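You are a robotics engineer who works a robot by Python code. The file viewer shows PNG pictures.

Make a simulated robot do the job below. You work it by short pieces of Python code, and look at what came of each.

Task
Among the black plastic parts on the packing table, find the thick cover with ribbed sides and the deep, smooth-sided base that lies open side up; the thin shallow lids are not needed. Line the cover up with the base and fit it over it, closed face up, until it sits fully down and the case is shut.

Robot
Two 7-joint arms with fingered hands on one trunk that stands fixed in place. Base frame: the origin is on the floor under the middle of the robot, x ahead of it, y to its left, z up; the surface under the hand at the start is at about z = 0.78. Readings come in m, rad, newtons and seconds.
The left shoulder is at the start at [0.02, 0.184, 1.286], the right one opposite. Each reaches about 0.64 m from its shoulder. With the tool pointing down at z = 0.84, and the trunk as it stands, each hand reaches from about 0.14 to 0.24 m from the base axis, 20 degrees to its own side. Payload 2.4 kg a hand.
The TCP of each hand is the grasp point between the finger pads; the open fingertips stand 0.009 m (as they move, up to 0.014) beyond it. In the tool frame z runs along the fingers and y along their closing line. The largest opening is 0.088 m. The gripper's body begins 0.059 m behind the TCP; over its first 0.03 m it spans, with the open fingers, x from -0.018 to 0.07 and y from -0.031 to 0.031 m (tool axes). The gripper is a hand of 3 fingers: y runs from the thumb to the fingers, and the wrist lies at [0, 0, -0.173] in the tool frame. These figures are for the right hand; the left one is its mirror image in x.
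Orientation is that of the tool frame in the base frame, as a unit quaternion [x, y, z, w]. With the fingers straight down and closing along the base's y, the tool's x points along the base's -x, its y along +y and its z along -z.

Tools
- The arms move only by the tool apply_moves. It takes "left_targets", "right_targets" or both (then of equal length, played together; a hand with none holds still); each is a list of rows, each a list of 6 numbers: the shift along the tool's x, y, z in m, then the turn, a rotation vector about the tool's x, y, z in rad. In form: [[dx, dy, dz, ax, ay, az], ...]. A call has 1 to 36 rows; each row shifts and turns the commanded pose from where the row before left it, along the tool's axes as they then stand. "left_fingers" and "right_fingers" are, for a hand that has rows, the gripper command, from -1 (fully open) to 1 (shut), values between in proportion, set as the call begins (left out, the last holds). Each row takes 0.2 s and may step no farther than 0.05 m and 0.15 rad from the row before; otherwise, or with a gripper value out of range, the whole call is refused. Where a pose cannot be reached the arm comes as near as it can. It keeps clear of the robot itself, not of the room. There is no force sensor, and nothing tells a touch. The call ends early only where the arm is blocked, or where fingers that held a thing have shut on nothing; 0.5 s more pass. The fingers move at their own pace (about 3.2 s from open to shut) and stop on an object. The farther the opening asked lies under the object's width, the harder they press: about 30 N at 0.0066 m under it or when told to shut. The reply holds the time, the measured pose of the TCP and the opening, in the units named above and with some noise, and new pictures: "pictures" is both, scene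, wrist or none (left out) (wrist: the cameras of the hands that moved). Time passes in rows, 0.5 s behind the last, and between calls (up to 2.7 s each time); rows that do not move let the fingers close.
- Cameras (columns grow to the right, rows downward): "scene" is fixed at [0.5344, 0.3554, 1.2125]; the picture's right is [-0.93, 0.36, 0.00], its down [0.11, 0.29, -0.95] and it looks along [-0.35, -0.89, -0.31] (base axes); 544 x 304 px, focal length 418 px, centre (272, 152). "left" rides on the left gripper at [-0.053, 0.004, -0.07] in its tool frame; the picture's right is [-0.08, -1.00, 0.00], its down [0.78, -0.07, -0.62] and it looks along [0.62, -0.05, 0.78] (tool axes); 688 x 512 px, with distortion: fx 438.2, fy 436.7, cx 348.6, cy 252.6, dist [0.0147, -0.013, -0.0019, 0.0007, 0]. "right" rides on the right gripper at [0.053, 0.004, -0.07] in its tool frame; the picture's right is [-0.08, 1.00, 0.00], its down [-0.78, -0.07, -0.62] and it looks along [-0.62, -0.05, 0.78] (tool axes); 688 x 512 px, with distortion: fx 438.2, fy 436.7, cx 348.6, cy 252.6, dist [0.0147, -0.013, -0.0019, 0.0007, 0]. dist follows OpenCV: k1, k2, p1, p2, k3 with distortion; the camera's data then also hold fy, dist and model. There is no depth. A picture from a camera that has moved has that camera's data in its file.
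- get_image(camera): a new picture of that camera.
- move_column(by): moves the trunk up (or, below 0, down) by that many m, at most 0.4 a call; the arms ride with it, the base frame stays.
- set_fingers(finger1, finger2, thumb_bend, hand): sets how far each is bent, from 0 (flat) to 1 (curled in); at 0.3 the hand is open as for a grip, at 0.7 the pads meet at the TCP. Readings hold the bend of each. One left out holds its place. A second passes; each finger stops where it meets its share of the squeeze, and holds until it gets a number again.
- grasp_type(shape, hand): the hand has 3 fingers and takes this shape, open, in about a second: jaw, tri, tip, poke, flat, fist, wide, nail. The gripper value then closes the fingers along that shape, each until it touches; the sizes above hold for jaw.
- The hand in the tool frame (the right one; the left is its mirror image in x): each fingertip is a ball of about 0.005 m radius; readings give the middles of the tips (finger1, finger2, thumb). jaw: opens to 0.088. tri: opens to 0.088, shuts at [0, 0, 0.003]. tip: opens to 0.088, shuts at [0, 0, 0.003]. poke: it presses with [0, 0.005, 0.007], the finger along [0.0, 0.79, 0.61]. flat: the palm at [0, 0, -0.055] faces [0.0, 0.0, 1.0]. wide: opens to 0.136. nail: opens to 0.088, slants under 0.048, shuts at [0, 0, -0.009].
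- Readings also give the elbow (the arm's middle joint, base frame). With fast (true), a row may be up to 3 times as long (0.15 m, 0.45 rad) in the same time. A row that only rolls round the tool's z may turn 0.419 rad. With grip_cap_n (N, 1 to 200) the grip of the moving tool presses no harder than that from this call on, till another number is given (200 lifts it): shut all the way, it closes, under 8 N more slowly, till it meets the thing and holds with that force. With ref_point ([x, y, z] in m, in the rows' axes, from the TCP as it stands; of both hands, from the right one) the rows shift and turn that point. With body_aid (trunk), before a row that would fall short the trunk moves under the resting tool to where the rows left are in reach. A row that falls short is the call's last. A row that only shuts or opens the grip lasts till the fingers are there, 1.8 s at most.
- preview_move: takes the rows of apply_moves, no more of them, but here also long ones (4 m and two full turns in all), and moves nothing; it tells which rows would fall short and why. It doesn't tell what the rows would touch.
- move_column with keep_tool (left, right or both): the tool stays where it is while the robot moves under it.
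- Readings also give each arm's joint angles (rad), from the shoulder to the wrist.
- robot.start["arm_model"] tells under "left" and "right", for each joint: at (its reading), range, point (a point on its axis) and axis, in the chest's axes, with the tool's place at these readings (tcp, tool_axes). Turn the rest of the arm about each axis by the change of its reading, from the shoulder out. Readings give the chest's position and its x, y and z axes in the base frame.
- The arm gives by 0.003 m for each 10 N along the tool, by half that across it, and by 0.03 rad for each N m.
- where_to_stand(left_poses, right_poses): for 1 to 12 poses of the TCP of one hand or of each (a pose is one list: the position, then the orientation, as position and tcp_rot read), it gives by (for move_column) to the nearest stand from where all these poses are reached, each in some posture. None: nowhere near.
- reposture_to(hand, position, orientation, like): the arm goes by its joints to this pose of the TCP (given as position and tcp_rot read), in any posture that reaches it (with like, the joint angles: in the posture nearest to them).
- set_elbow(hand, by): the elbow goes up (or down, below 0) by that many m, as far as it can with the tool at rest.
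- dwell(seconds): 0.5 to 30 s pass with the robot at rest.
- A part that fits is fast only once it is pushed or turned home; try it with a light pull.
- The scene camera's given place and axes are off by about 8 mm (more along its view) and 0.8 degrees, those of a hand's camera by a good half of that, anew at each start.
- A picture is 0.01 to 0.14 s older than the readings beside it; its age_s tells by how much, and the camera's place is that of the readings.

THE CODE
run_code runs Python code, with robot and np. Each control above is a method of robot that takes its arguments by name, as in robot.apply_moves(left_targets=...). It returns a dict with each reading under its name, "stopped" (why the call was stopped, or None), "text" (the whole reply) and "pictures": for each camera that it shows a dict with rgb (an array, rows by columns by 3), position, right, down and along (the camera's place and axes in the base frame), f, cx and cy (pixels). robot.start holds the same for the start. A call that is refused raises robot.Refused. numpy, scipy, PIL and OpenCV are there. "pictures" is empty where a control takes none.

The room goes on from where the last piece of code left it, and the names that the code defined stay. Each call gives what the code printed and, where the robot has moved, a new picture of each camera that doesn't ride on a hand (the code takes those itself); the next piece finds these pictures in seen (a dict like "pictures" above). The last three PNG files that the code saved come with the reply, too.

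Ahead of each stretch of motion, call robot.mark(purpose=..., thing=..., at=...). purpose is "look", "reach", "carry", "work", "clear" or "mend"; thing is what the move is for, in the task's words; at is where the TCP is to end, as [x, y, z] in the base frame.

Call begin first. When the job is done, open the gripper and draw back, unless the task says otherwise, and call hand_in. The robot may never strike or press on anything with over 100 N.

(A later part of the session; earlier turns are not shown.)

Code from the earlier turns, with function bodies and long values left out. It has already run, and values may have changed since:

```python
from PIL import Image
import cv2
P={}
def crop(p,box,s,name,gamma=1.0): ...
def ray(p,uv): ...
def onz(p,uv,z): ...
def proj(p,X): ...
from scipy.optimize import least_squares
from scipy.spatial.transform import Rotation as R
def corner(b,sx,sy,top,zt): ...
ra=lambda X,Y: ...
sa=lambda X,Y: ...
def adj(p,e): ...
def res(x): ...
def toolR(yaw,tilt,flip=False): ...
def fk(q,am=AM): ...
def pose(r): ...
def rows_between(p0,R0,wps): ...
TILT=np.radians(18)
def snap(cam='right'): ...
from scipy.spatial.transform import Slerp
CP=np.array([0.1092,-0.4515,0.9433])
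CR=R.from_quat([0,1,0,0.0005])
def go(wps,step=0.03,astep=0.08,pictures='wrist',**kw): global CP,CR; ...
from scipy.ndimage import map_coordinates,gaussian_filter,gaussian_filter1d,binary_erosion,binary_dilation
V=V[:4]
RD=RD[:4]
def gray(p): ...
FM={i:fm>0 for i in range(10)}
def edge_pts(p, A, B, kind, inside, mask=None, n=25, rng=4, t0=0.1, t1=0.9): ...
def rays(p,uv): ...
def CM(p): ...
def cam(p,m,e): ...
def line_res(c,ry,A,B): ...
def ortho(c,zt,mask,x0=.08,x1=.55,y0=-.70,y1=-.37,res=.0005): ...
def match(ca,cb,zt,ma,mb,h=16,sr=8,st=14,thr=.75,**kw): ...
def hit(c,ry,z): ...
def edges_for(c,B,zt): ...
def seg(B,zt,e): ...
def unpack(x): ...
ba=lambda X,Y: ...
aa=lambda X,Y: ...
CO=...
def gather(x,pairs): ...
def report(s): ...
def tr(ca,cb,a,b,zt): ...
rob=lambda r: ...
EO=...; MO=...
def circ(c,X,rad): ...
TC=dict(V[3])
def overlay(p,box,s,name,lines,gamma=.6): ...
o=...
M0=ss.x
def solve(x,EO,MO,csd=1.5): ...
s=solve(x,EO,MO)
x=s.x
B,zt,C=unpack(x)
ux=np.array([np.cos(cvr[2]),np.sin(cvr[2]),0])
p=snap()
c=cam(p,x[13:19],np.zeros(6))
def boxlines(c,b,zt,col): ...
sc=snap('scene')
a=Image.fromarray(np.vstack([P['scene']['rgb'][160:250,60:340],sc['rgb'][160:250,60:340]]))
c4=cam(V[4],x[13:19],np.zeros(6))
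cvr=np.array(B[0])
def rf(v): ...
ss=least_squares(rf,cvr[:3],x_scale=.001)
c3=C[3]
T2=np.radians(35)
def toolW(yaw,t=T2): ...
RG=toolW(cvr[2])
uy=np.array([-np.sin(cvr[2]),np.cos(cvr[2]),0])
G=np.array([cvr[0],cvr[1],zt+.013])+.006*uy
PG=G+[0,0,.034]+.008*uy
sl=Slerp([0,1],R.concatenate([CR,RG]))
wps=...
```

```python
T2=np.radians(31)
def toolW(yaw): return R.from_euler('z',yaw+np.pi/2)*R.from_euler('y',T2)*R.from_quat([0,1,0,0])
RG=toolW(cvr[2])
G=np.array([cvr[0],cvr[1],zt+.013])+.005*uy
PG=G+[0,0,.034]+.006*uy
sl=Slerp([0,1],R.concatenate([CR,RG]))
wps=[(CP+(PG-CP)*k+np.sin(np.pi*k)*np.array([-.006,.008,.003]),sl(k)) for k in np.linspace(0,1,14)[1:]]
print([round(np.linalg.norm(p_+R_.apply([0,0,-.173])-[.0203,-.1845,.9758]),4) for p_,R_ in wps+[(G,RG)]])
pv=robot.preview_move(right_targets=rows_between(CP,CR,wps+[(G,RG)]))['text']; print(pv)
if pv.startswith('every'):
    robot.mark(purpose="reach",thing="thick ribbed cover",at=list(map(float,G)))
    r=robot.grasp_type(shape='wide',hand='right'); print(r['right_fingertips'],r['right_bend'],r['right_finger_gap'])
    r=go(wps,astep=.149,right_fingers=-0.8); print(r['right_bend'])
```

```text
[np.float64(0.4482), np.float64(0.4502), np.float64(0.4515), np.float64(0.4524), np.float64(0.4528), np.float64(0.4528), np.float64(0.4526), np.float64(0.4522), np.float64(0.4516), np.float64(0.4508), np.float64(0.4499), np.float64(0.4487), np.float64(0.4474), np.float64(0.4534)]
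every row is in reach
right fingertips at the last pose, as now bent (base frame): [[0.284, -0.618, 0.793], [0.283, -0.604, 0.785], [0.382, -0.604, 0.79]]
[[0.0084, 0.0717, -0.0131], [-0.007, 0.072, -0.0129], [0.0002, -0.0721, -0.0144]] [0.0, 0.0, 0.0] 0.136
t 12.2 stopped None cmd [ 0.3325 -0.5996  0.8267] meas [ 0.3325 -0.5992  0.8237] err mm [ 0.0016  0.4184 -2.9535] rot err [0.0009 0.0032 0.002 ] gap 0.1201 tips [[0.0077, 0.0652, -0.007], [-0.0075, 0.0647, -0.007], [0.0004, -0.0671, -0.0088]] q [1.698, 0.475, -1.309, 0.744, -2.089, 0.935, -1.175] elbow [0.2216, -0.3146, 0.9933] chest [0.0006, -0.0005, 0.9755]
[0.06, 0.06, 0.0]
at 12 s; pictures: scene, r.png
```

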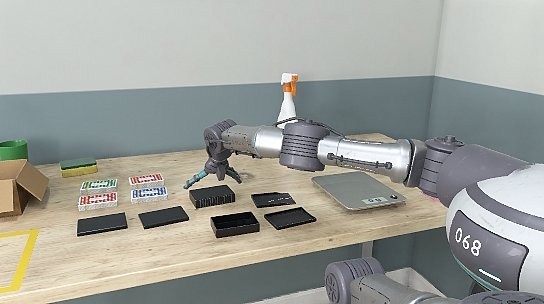

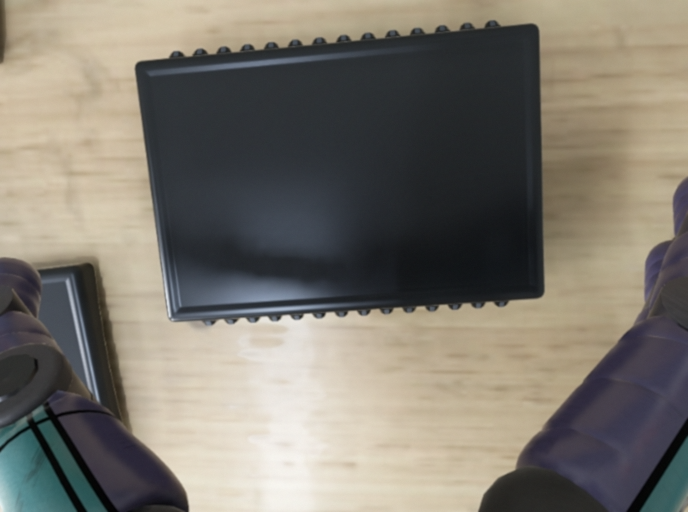

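```python
def tcp_from_cam(p):
    Mt=CM(TC); Rt=CM(p)@Mt.T; return p['position']-Rt@TC['position'],R.from_matrix(Rt)
for v,rr in zip(V,RD):
    t,Rm,_=fk(rr['right_joint angles']); a,b=tcp_from_cam(v); print(a,np.array(rr['right_position']),t+rr['chest position'],(b*pose(rr)[1].inv()).as_rotvec())
fm5=np.zeros((512,688),np.uint8)
cv2.fillPoly(fm5,[np.array([(0,250),(45,255),(50,320),(100,400),(195,490),(195,512),(0,512)]),np.array([(688,170),(665,190),(635,260),(630,320),(470,490),(470,512),(688,512)])],1); FM[5]=fm5>0
NV=len(V); print(NV)
def unpack(x):
    return [x[:6],x[6:12],np.r_[x[-3:],x[3:6]]],x[12],[cam(V[i],x[13:19],x[19+6*i:25+6*i]) for i in range((len(x)-22)//6)]
RT=1-.0015/.022
def edges_i(i):
    E=[]
    if i<4: E=[(e,.15,.85,25) for e in edges_for(None,[0,0],0)]
    if i==4: E=[((2,(1,-1,1),(1,1,1),'sil',0),.15,.9,25),((2,(-1,1,0),(-1,1,1),'none',0),0,0,0),((1,(-1,-1,0),(1,-1,0),'sil',0),.1,.6,25),((1,(-1,-1,1),(1,-1,1),'ridge',.0005),.3,.6,25),((1,(1,-1,1),(1,1,1),'sil',.0005),.5,.9,25)]
    if i==5: E=[((2,(1,-1,RT),(1,1,RT),'sil',0),.1,.9,25),((2,(-1,-1,RT),(-1,1,RT),'sil',0),.1,.9,25)]+[((2,(-1,s_,RT),(1,s_,RT),'sil',0),a,b,6) for s_ in(-1,1) for a,b in((.035,.07),(.93,.965))]
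    return E
def gather(x,pairs):
    B,zt,C=unpack(x); EO=[];MO=[]
    for i,c in enumerate(C):
        for e,t0,t1,n in edges_i(i):
            pts=edge_pts(c,*seg(B,zt,e),e[3],corner(B[e[0]],0,0,.5,zt),FM[i],n=n,rng=3 if i<4 else 5,t0=t0,t1=t1)
            if len(pts)>4: EO.append((i,e,rays(c,pts)))
    for i,j in pairs:
        m=match(C[i],C[j],zt,FM[i],FM[j])
        if m: MO.append((i,j,*m))
    return EO,MO
CO=[c_ for c_ in CO if c_[0]<4]+[(4,2,-1,1,1,(216,33)),(4,2,1,1,1,(302,290.5)),(5,2,1,-1,RT,(134.5,61.5)),(5,2,-1,-1,RT,(539.5,22.5)),(5,2,-1,1,RT,(544,297.5)),(5,2,1,1,RT,(167.5,322.5))]
def solve(x,EO,MO,csd=2.):
    def res(x):
        B,zt,C=unpack(x)
        r=[(proj(C[i],corner(B[b],sx,sy,t,zt))[0]-uv)/csd for i,b,sx,sy,t,uv in CO]
        r+=[rob(line_res(C[i],ry,*seg(B,zt,e))/.4)/np.sqrt(len(ry)/3) for i,e,ry in EO]
        r+=[rob(tr(C[j],C[i],b,a,zt)/[.15,.3]).ravel()/np.sqrt(max(1,len(a)/60)) for i,j,a,b in MO]
        r+=[(x[13:16]-M0)/.001,x[16:19]/.006,(x[19:-3].reshape(-1,6)/[.0005,.0005,.0005,.0012,.0012,.0012]).ravel()]
        return np.concatenate(r)
    return least_squares(res,x,x_scale=.001,jac='3-point')
x=solve(np.r_[x[:43],np.zeros(12),cvr[:3]],EO,MO).x
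for it in range(2):
    EO,MO=gather(x,[(0,1),(0,2),(1,2),(2,3),(0,3),(3,4),(3,5),(4,5),(2,5),(0,5)]); s=solve(x,EO,MO); x=s.x
B,zt,C=unpack(x)
print(B,zt,x[13:19],'\n',x[19:-3].reshape(-1,6)*1e3)
for i,j,a,b in MO: print(i,j,len(a),np.median(np.abs(hit(C[i],a,zt)-hit(C[j],b,zt)),0)*1e3)
print([(i,e[:4],round(float(np.mean(line_res(C[i],ry,*seg(B,zt,e)))),2)) for i,e,ry in EO if i>=3])
overlay(V[5],(0,0,688,512),2,'a.png',boxlines(C[5],B[2],zt,(255,0,0)),.7)
```

```text
[ 0.1089 -0.4516  1.0417] [ 0.108  -0.451   1.0429] [ 0.1089 -0.4526  1.0433] [0.     0.0004 0.0001]
[ 0.11   -0.4513  1.0427] [ 0.1095 -0.4511  1.0435] [ 0.1095 -0.4521  1.0447] [0.0003 0.0019 0.0001]
[ 0.1096 -0.4535  0.9432] [ 0.1101 -0.452   0.9434] [ 0.109  -0.4526  0.9438] [-0.0002  0.0012 -0.0002]
[ 0.2461 -0.5024  0.8873] [ 0.2459 -0.5027  0.8883] [ 0.2458 -0.5022  0.8885] [-0.0037  0.0004 -0.0002]
[ 0.3089 -0.5579  0.8305] [ 0.3087 -0.5585  0.8311] [ 0.3086 -0.5579  0.8314] [ 0.004  -0.0001  0.0003]
[ 0.3318 -0.5994  0.8243] [ 0.3325 -0.5992  0.8237] [ 0.3326 -0.5997  0.8258] [ 0.0018 -0.0001  0.    ]
6
[array([ 0.3296, -0.5561,  0.0728,  0.0998,  0.0682,  0.0222]), array([ 0.3195, -0.4473, -0.0137,  0.093 ,  0.0625,  0.0205]), array([ 0.333 , -0.6116,  0.075 ,  0.0998,  0.0682,  0.0222])] 0.7797727942857715 [ 0.0016  0.0021 -0.0031  0.0072  0.0013 -0.0001] 
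 [[ 0.8077 -0.2572  0.4782 -0.4547  1.3221 -0.4383]
 [-0.2286 -0.599   0.159  -0.8045 -0.2345 -0.7471]
 [ 0.0719  1.0432 -0.5061 -0.0854  0.2206 -0.1773]
 [-0.3678 -0.0644  0.0587  1.7958  0.1181  0.7448]
 [-0.3642 -0.0991 -0.0787 -0.0467 -1.0108  0.9979]
 [ 0.081  -0.0234 -0.1127  0.1541 -0.6541  0.0649]]
0 1 1079 [0.0705 0.0208 0.    ]
0 2 625 [0.1081 0.0391 0.    ]
1 2 640 [0.1111 0.0379 0.    ]
2 3 305 [0.1438 0.0393 0.    ]
0 3 330 [0.1165 0.053  0.    ]
3 4 116 [0.074 0.033 0.   ]
3 5 16 [0.0702 0.0249 0.    ]
4 5 52 [0.0781 0.0247 0.    ]
2 5 11 [0.0649 0.0319 0.    ]
0 5 32 [0.1289 0.0512 0.    ]
[(3, (0, (-1, -1, 0), (-1, 1, 0), 'sil'), 0.1), (3, (0, (1, -1, 1), (1, 1, 1), 'sil'), -0.84), (3, (0, (-1, -1, 0), (-1, -1, 1), 'sil'), -0.12), (3, (1, (-1, -1, 0), (-1, 1, 0), 'sil'), 0.23), (3, (1, (-1, -1, 1), (-1, 1, 1), 'ridge'), -0.75), (3, (1, (-1, -1, 1), (1, -1, 1), 'ridge'), 0.44), (3, (1, (1, -1, 1), (1, 1, 1), 'sil'), 0.12), (3, (1, (-1, 1, 1), (1, 1, 1), 'sil'), -0.34), (3, (1, (-1, 1, 0), (-1, 1, 1), 'sil'), 0.04), (4, (2, (1, -1, 1), (1, 1, 1), 'sil'), 0.08), (4, (1, (-1, -1, 0), (1, -1, 0), 'sil'), -1.75), (4, (1, (-1, -1, 1), (1, -1, 1), 'ridge'), -0.17), (5, (2, (1, -1, 0.9318181818181818), (1, 1, 0.9318181818181818), 'sil'), 1.99), (5, (2, (-1, -1, 0.9318181818181818), (-1, 1, 0.9318181818181818), 'sil'), -0.43), (5, (2, (-1, -1, 0.9318181818181818), (1, -1, 0.9318181818181818), 'sil'), -0.01), (5, (2, (-1, -1, 0.9318181818181818), (1, -1, 0.9318181818181818), 'sil'), 0.12), (5, (2, (-1, 1, 0.9318181818181818), (1, 1, 0.9318181818181818), 'sil'), 0.06), (5, (2, (-1, 1, 0.9318181818181818), (1, 1, 0.9318181818181818), 'sil'), -0.13)]
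at 12 s; pictures: a.png
```

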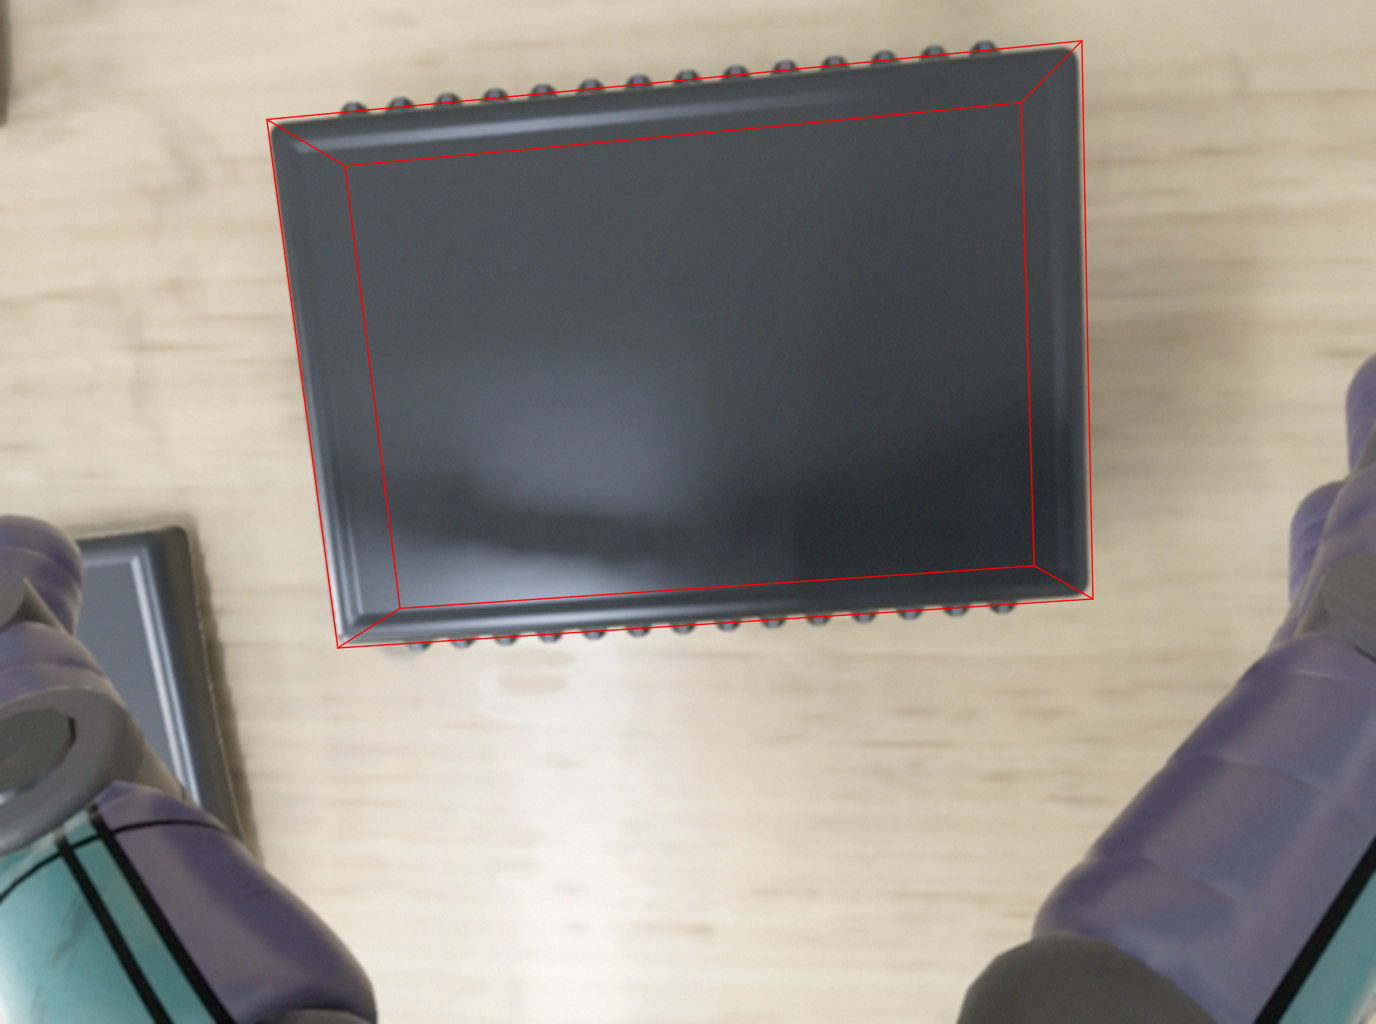

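```python
cvr=B[2]; uy=np.array([-np.sin(cvr[2]),np.cos(cvr[2]),0])
RG=R.from_rotvec([0,-.003,0])*toolW(cvr[2]-.002)
G=np.array([cvr[0],cvr[1],zt+.0142])+.005*uy
robot.mark(purpose="reach",thing="thick ribbed cover",at=list(map(float,G)))
r=go([(G,RG)],step=.012,right_fingers=-0.68)
c=cam(V[-1],x[13:19],np.zeros(6))
overlay(V[-1],(0,0,688,512),2,'r.png',boxlines(c,B[2],zt,(255,0,0)),.7)
crop(snap('scene'),(165,140,275,245),10,'b.png',.7)
print(tcp_from_cam(V[-1])[0])
```

```text
t 13.5 stopped None cmd [ 0.3326 -0.6067  0.794 ] meas [ 0.3323 -0.6063  0.7939] err mm [-0.3324  0.3606 -0.0728] rot err [ 0.0023  0.0041 -0.0058] gap 0.1149 tips [[0.008, 0.0626, -0.0053], [-0.0078, 0.0619, -0.0048], [0.0002, -0.063, -0.006]] q [1.59, 0.539, -1.274, 0.625, -2.066, 0.911, -1.112] elbow [0.211, -0.3295, 0.9722] chest [0.0006, -0.0005, 0.9755]
[ 0.3322 -0.6061  0.7925]
at 13 s; pictures: scene, r.png, b.png
```

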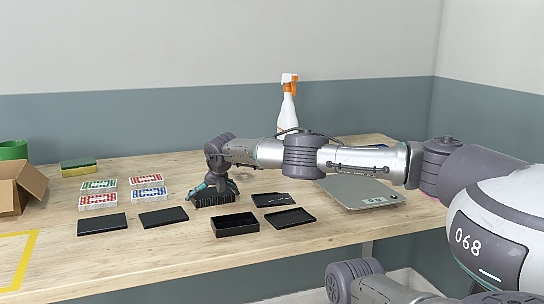

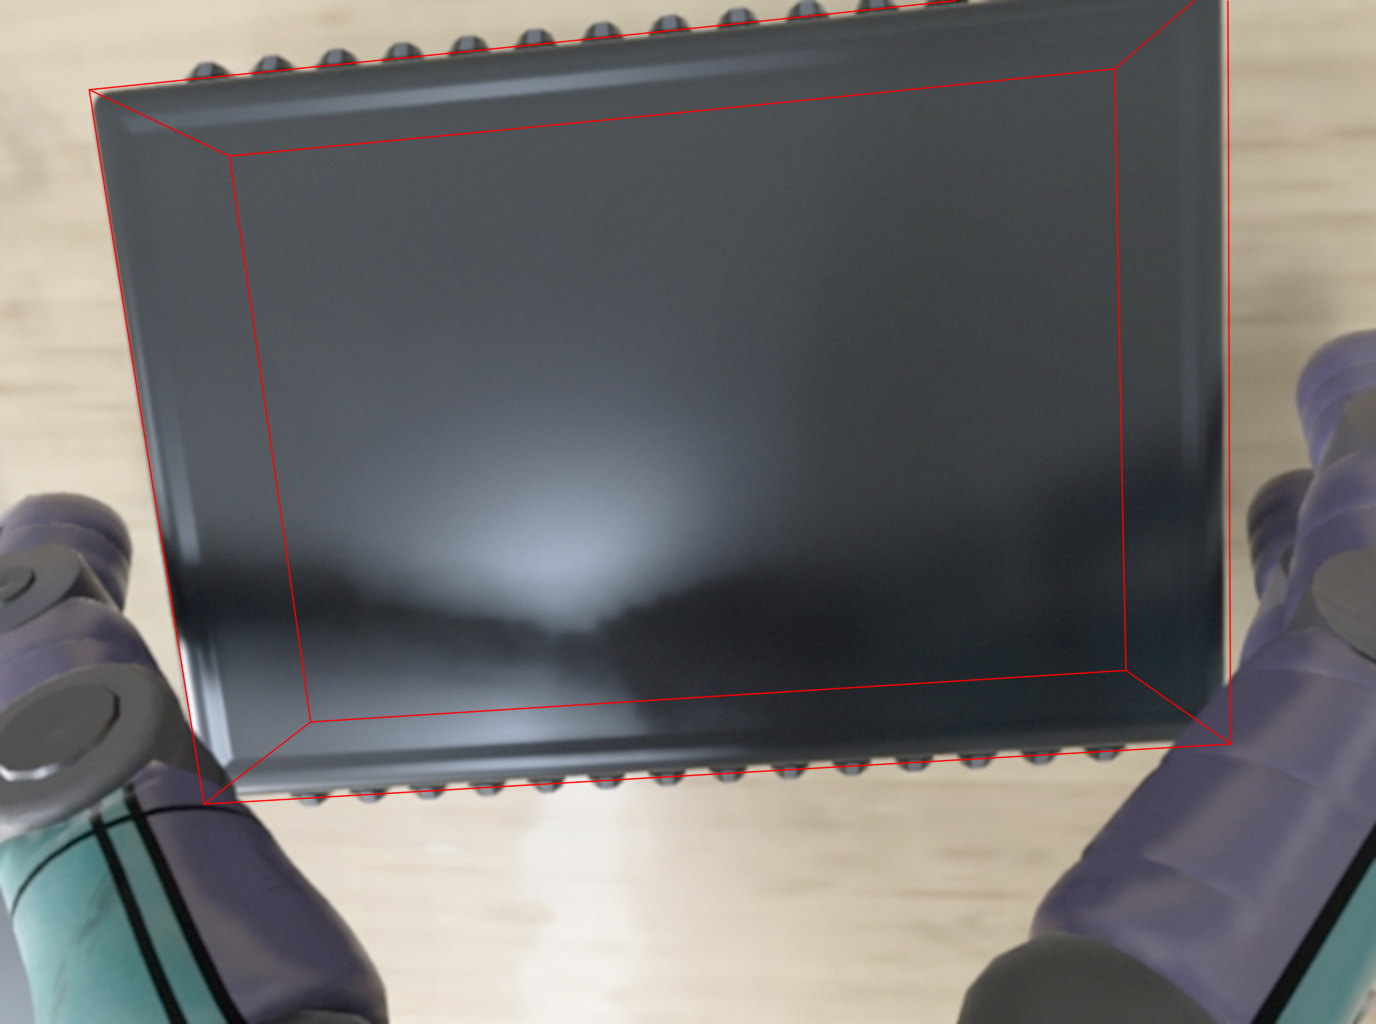

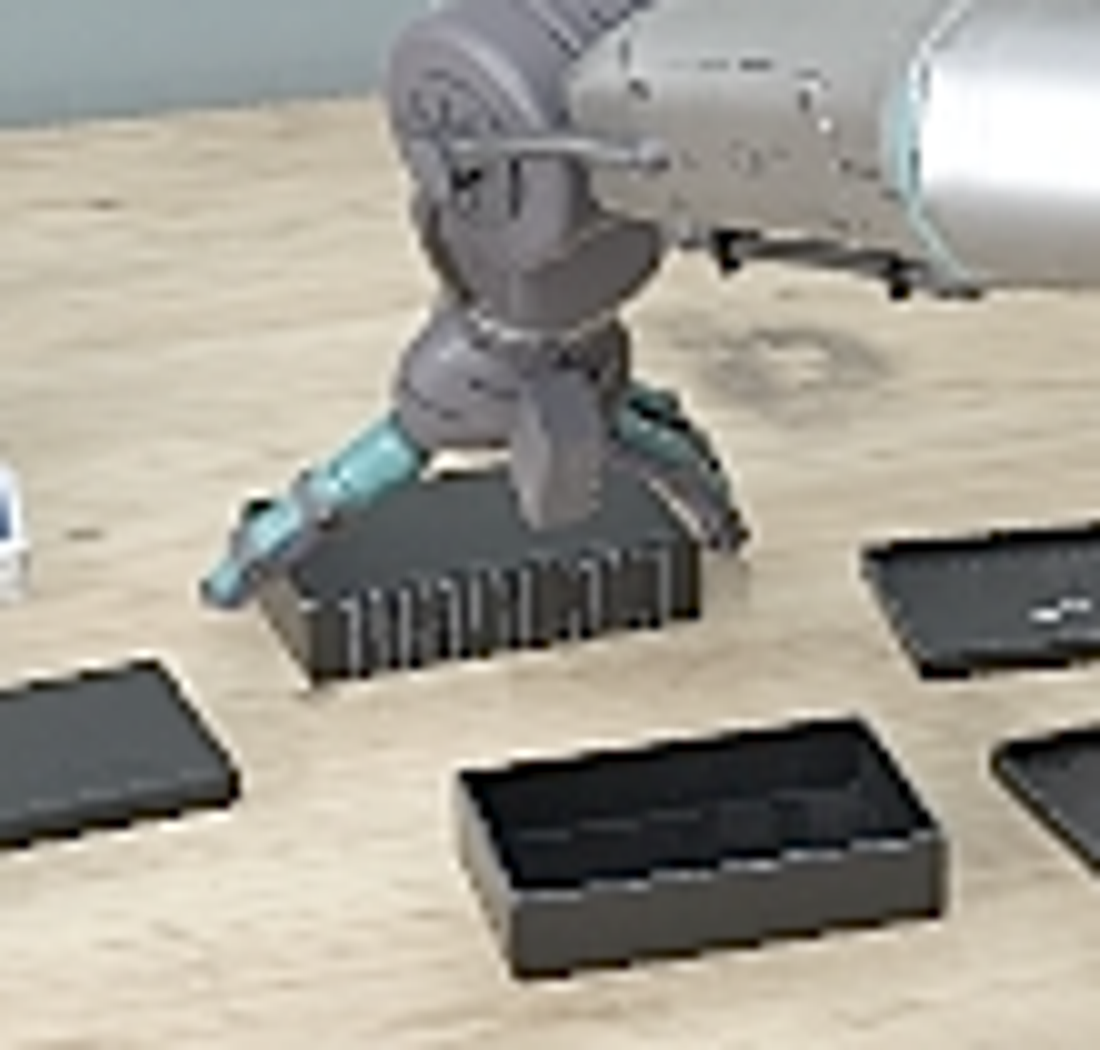

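```python
r=go([(CP,CR)],right_fingers=1.0,grip_cap_n=18)
print(r['text'])
c=cam(V[-1],x[13:19],np.zeros(6))
overlay(V[-1],(0,0,688,512),2,'r.png',boxlines(c,B[2],zt,(255,0,0)),.7)
crop(snap('scene'),(165,140,275,245),10,'b.png',.7)
print(tcp_from_cam(V[-1])[0])
```

```text
t 15.2 stopped None cmd [ 0.3326 -0.6067  0.794 ] meas [ 0.3336 -0.6055  0.7955] err mm [0.9676 1.1606 1.5272] rot err [ 0.001   0.0035 -0.0027] gap 0.0995 tips [[0.0077, 0.0525, 0.0014], [-0.0074, 0.0537, -0.0003], [0.0002, -0.0557, -0.0017]] q [1.595, 0.539, -1.276, 0.623, -2.066, 0.915, -1.112] elbow [0.2122, -0.3323, 0.9721] chest [0.0005, -0.0, 0.9755]
time: 15.2
left_position: [0.2733, -0.0394, 0.7254]
left_tcp_rot: [0.0, 1.0, 0.0, 0.0]
left_finger_gap: 0.0881
left_shape: jaw
left_bend: [0.3, 0.3, 0.3]
left_fingertips: [[-0.0078, 0.0492, 0.0026], [0.0081, 0.0489, 0.0031], [-0.0009, -0.0502, 0.0031]]
left_joint angles: [1.58, 0.045, 1.248, 1.679, 1.543, 1.25, 0.066]
left_elbow: [0.2581, 0.1714, 0.9685]
right_position: [0.3336, -0.6055, 0.7955]
right_tcp_rot: [0.705, -0.657, 0.195, 0.182]
right_finger_gap: 0.0995
right_shape: wide
right_bend: [0.26, 0.24, 0.04]
right_fingertips: [[0.0077, 0.0525, 0.0014], [-0.0074, 0.0537, -0.0003], [0.0002, -0.0557, -0.0017]]
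right_joint angles: [1.595, 0.539, -1.276, 0.623, -2.066, 0.915, -1.112]
right_elbow: [0.2122, -0.3323, 0.9721]
right joints allow a turn about the tool's z of: [4.189, -1.92]
trunk travel left (down, up): [-0.189, 0.641]
chest position: [0.0005, -0.0, 0.9755]
chest axes: [[1.0, 0.0001, -0.0001], [-0.0001, 1.0, -0.0003], [0.0001, 0.0003, 1.0]]
[ 0.3329 -0.6059  0.7949]
at 15 s; pictures: scene, r.png, b.png
```

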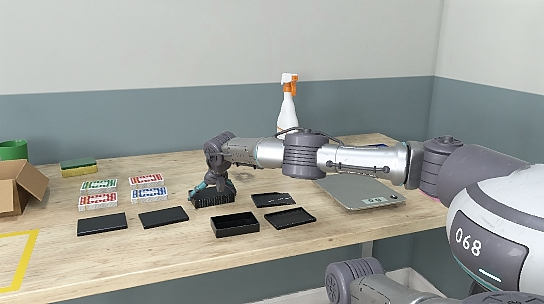

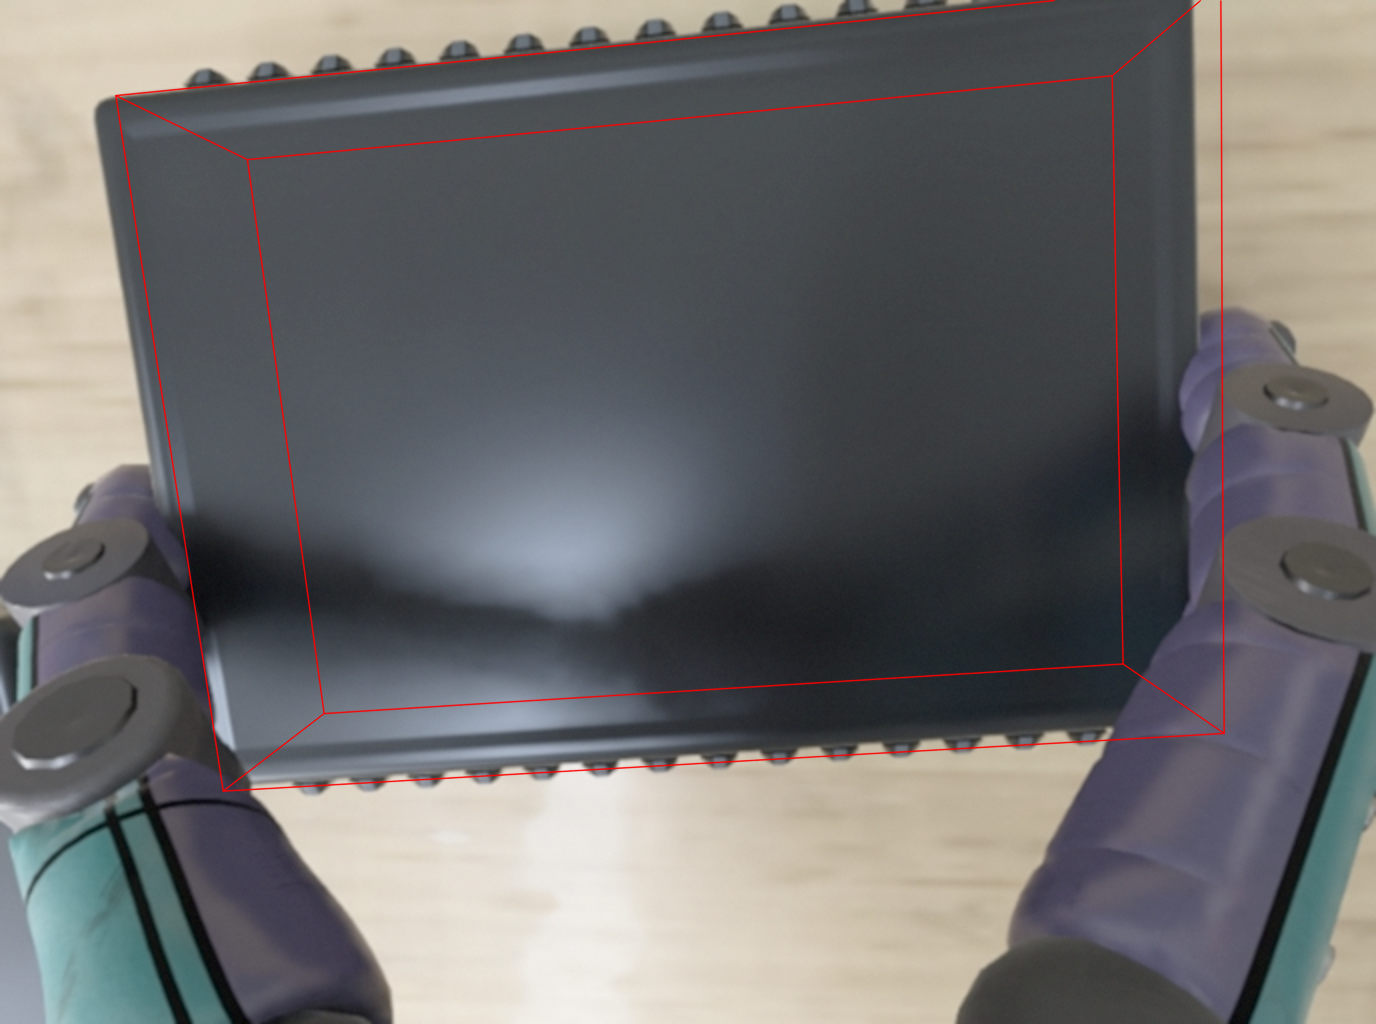

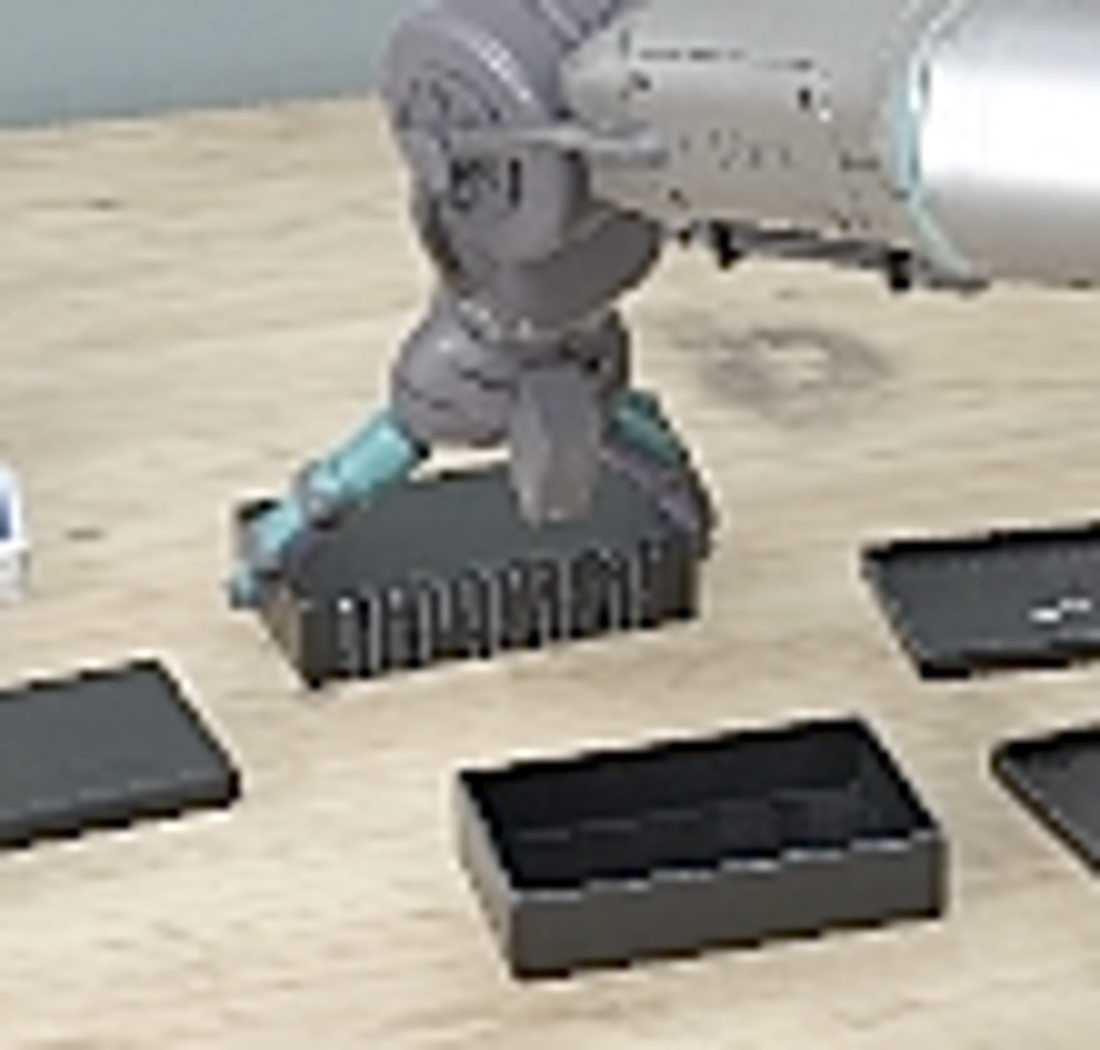

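```python
bs=B[1]; GCMD=CP.copy(); RGC=CR
dyaw=bs[2]-cvr[2]
RB=R.from_euler('z',dyaw)*RGC
robot.mark(purpose="carry",thing="thick ribbed cover",at=[float(bs[0]-.0015),float(bs[1]+.005),0.795])
r=go([(CP+[0,.002,.018],CR,.009),(CP+[-.004,.02,.033],R.from_euler('z',dyaw*.3)*RGC,.015),([bs[0]+.001,-.542,CP[2]+.036],RB,.016)])
Image.fromarray(V[-1]['rgb']).resize((1376,1024),Image.BICUBIC).save('r.png')
crop(snap('scene'),(165,140,275,245),10,'b.png',.7)
print(tcp_from_cam(V[-1])[0],len(V))
```

```text
t 17.2 stopped None cmd [ 0.3205 -0.542   0.83  ] meas [ 0.3205 -0.5418  0.8302] err mm [0.0025 0.2    0.2272] rot err [ 0.003   0.0015 -0.    ] gap 0.0918 tips [[0.0081, 0.0512, 0.0023], [-0.0077, 0.0538, -0.0001], [0.0002, -0.0572, -0.0005]] q [1.815, 0.169, -1.257, 1.244, -2.1, 0.806, -1.227] elbow [0.2489, -0.2508, 1.0226] chest [0.0, -0.0005, 0.975]
[ 0.3217 -0.543   0.8284] 9
at 17 s; pictures: scene, r.png, b.png
```

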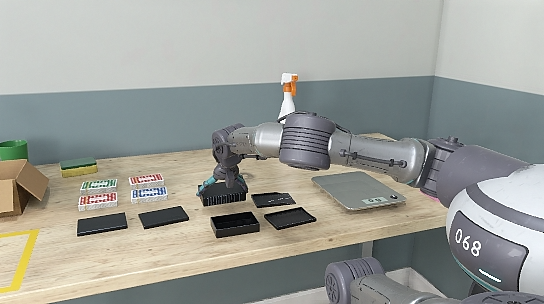

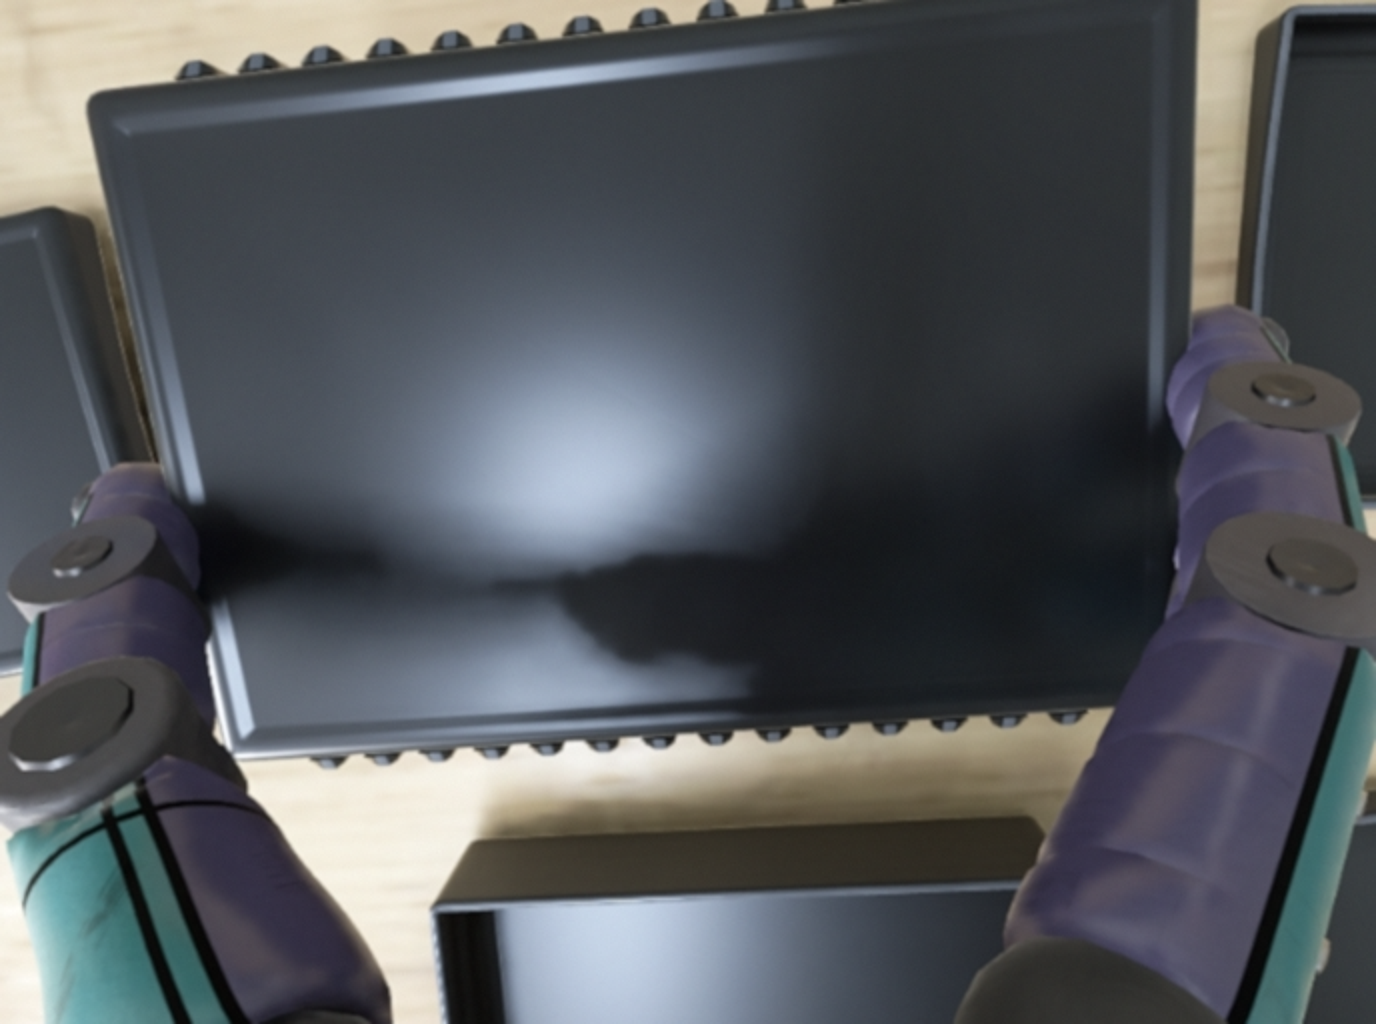

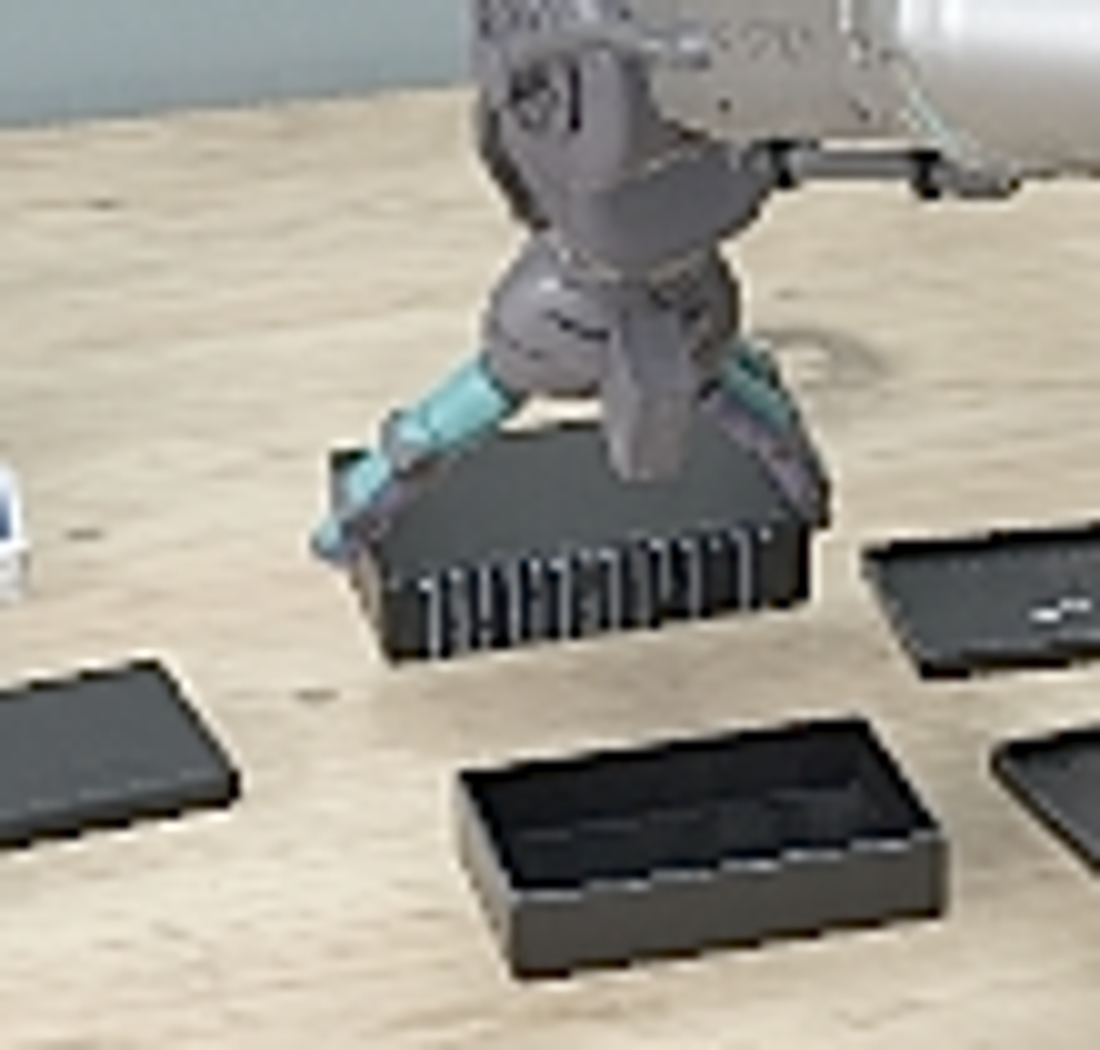

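```python
fm8=np.zeros((512,688),np.uint8)
cv2.fillPoly(fm8,[np.array([(0,260),(40,225),(95,222),(115,300),(120,370),(135,400),(200,490),(200,512),(0,512)]),np.array([(688,160),(620,145),(585,150),(575,200),(575,310),(498,455),(470,512),(688,512)])],1)
for i in range(7,40): FM[i]=fm8>0
fm6=np.zeros((512,688),np.uint8)
cv2.fillPoly(fm6,[np.array([(0,240),(70,245),(72,305),(105,365),(135,400),(200,490),(200,512),(0,512)]),np.array([(688,158),(645,170),(618,250),(612,335),(510,450),(470,512),(688,512)])],1); FM[6]=fm6>0
RIBX=(np.arange(14)-6.5)*.006
def cpt(T,q): return T[:3]+R.from_rotvec(T[3:]).apply(q)   # T: centre of silhouette plane (1.5 mm under top)
def cover_obs(c,T,D,mask,rng=6):
    L,W,pitch=D; O=[]; ins=T[:3]
    for sx in(-1,1):
        a,b=np.array([sx*.5,-.5,0]),np.array([sx*.5,.5,0])
        pts=edge_pts(c,cpt(T,a*[L,W,1]),cpt(T,b*[L,W,1]),'sil',ins,mask,n=40,rng=rng,t0=.05,t1=.95)
        g=gray(c); ci=proj(c,ins)[0]
        pts=np.array([u for u in pts if g[int(u[1]),int(np.clip(u[0]+5*np.sign(u[0]-ci[0]),0,687))]>120])
        if len(pts)>2: O.append((a,b,rays(c,pts)))
    RB_=[]
    for sy in(-1,1):
        a,b=np.array([-.5,sy*.5,0]),np.array([.5,sy*.5,0]); pts=[]
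        for xx in list((np.arange(15)-7)*pitch)+[-.0445,.0445,-.0465,.0465]:
            t=xx/L+.5; q=edge_pts(c,cpt(T,a*[L,W,1]),cpt(T,b*[L,W,1]),'sil',ins,mask,n=1,rng=rng,t0=t,t1=t); pts+=list(q)
        if len(pts)>2: O.append((a,b,rays(c,np.array(pts))))
        g=gray(c)
        for k in range(14):
            xs=(k-6.5)*pitch+np.linspace(-.003,.003,61)
            u=proj(c,cpt(T,np.c_[xs,np.full(61,sy*(W/2+.0005)),np.zeros(61)]))
            if u[:,1].min()<1 or mask[u[:,1].astype(int),u[:,0].astype(int)].any(): continue
            pr=map_coordinates(g,[u[:,1],u[:,0]],order=1); d=gaussian_filter1d(pr,1.5,order=1)
            if min(pr[0],pr[-1])<110: continue
            i0=np.argmin(d[:26]); i1=35+np.argmax(d[35:]); RB_.append((k-6.5,sy,(u[i0]+u[i1])/2))
    return O,RB_
def cover_res(c,T,D,ob):
    L,W,pitch=D; O,RB_=ob
    r=[rob(line_res(c,ry,cpt(T,a*[L,W,1]),cpt(T,b*[L,W,1]))/.4)/np.sqrt(max(1,len(ry)/6)) for a,b,ry in O]
    if RB_:
        u=proj(c,cpt(T,np.array([[k*pitch,sy*(W/2+.0005),0] for k,sy,_ in RB_])))
        r.append(rob((u-np.array([q for _,_,q in RB_]))@np.array([.997,-.08])/.5))
    return np.concatenate(r)
def fit_cover(c,T,D,mask):
    for rng in (14,8,4,3):
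        ob=cover_obs(c,T,D,mask,rng)
        if rng>6: ob=(ob[0],[])
        ss=least_squares(lambda t:cover_res(c,t,D,ob),T,x_scale=.001); T=ss.x
    return T,ss,ob
z6=np.zeros(6); MNT=x[13:19]
Ds=[]
for i in (5,6):
    c=cam(V[i],MNT,z6); v=np.r_[B[2][:3],.0995,.068,.006]
    f=lambda v:np.r_[v[0],v[1],zt+.0207,0,0,v[2]]
    for it in range(2):
        ob=cover_obs(c,f(v),v[3:],FM[i],5); ss=least_squares(lambda v:cover_res(c,f(v),v[3:],ob),v,x_scale=.001); v=ss.x
    print(i,v[:3],v[3:]*1e3,v[4]/v[3],v[5]/v[3],ss.cost,len(ob[1])); Ds.append(v[3:])
D=Ds[1]*np.mean([d[0] for d in Ds])/Ds[1][0]
Tin={}
def rel(c,T): M=CM(c); return np.r_[M.T@(T[:3]-c['position']),(R.from_matrix(M.T)*R.from_rotvec(T[3:])).as_rotvec()]
def unrel(c,t): M=CM(c); return np.r_[M@t[:3]+c['position'],(R.from_matrix(M)*R.from_rotvec(t[3:])).as_rotvec()]
T=f(v)
for i in (5,6,7,8):
    c=cam(V[i],MNT,z6)
    if i==8: T=unrel(c,Tin[7]); T[3]-=.08
    T,ss,ob=fit_cover(c,T,D,FM[i]); Tin[i]=rel(c,T); print(i,T,ss.cost,[len(o[2]) for o in ob[0]],len(ob[1]),np.sqrt(np.diag(np.linalg.inv(ss.jac.T@ss.jac)))*1e3)
def coverlines(c,T,col=(255,0,0),zs=(0,)):
    q=np.array([(-1,-1),(-1,1),(1,1),(1,-1),(-1,-1)])*D[:2]/2
    return [(proj(c,cpt(T,np.c_[np.linspace(a,b,12),np.full(12,z)])),col) for a,b in zip(q[:-1],q[1:]) for z in zs]
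overlay(V[8],(0,0,688,512),2,'a.png',coverlines(c,T)+boxlines(c,B[1],zt,(0,255,0)),.7)
```

```text
5 [ 0.3331 -0.6116  0.0752] [100.6953  68.2895   6.0299] 0.678179419617426 0.059882478925607587 14.337536515249937 28
6 [ 0.3334 -0.6117  0.0739] [101.1986  68.5213   6.0474] 0.6770974549266952 0.05975795017587448 10.686790011106213 25
5 [ 0.3331 -0.6116  0.8003  0.0003 -0.0019  0.0751] 5.324948915586506 [22, 36, 19, 19] 28 [0.0285 0.0398 0.0558 2.6175 1.8166 0.5474]
6 [ 0.3334 -0.6118  0.8007  0.003  -0.0014  0.0739] 4.703004084840348 [22, 33, 14, 16] 25 [0.0226 0.0301 0.0292 1.4574 1.0103 0.4451]
7 [ 0.3352 -0.6121  0.8011  0.0003 -0.0006  0.0838] 3.095867647698477 [15, 19, 14, 14] 24 [0.0233 0.0332 0.0359 1.7348 1.0854 0.5111]
8 [ 0.3239 -0.5499  0.8331 -0.0782  0.0087  0.001 ] 4.1348860870751585 [15, 5, 13, 17] 23 [0.0245 0.031  0.0367 1.5957 1.1811 0.514 ]
at 17 s; pictures: a.png
```

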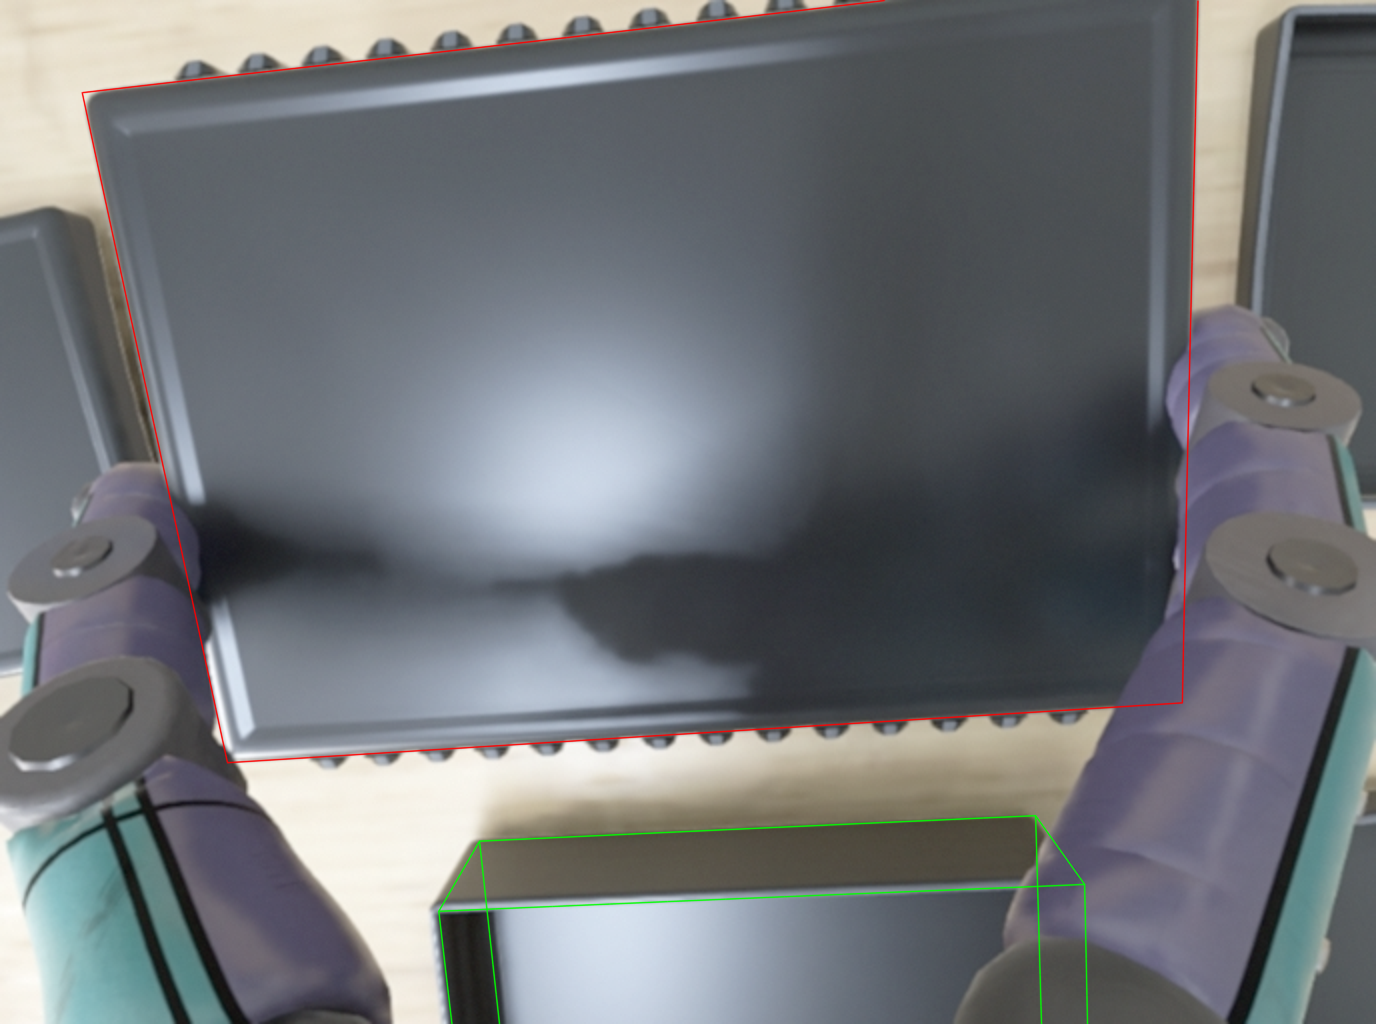

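```python
def cmd_for(Tnow,Tgoal):
    dR=R.from_rotvec(Tgoal[3:])*R.from_rotvec(Tnow[3:]).inv()
    return Tgoal[:3]+dR.apply(CP-Tnow[:3]),dR*CR
Tn=T.copy(); Tn[:2]+=[-.0006,.0007]
goal=lambda h:np.array([bs[0],bs[1],zt+.0207+h,0,0,bs[2]])
g1=goal(.031); g1[1]-=.02
p1,R1=cmd_for(Tn,g1); p2,R2=cmd_for(Tn,goal(.0258))
robot.mark(purpose="carry",thing="thick ribbed cover",at=list(map(float,p2-[0,0,.025])))
r=go([(p1,R1,.021),(p2,R2,.008)])
c=cam(V[-1],MNT,z6); i=len(V)-1
T,ss,ob=fit_cover(c,unrel(c,Tin[8]),D,FM[i]); Tin[i]=rel(c,T); print(T,ss.cost,[len(o[2]) for o in ob[0]],len(ob[1]),Tin[i]-Tin[8])
overlay(V[i],(0,0,688,512),2,'r.png',coverlines(c,T),.8)
crop(snap('scene'),(185,170,285,250),12,'b.png',.7)
t,Rm,_=fk(r['right_joint angles']); print(tcp_from_cam(V[-1])[0],t+r['chest position'])
```

```text
t 19.1 stopped None cmd [ 0.3169 -0.4399  0.8237] meas [ 0.3164 -0.4406  0.8226] err mm [-0.4577 -0.7033 -1.1396] rot err [-0.0005  0.0022  0.0024] gap 0.0106 tips [[0.0073, 0.0007, -0.0008], [-0.0083, 0.0027, -0.0008], [-0.0004, -0.0005, -0.0053]] q [1.913, -0.192, -1.169, 1.676, -2.033, 0.775, -1.246] elbow [0.2487, -0.1606, 1.0454] chest [-0.0001, -0.0003, 0.975]
[ 0.3301 -0.4434  0.8375 -0.4722  0.1126  0.0864] 86.76349976688482 [12, 7, 18] 11 [-0.01    0.0072 -0.0091 -0.1456  0.2597 -0.6815]
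[ 0.318  -0.4404  0.8226] [ 0.3162 -0.4399  0.8233]
at 19 s; pictures: scene, r.png, b.png
```

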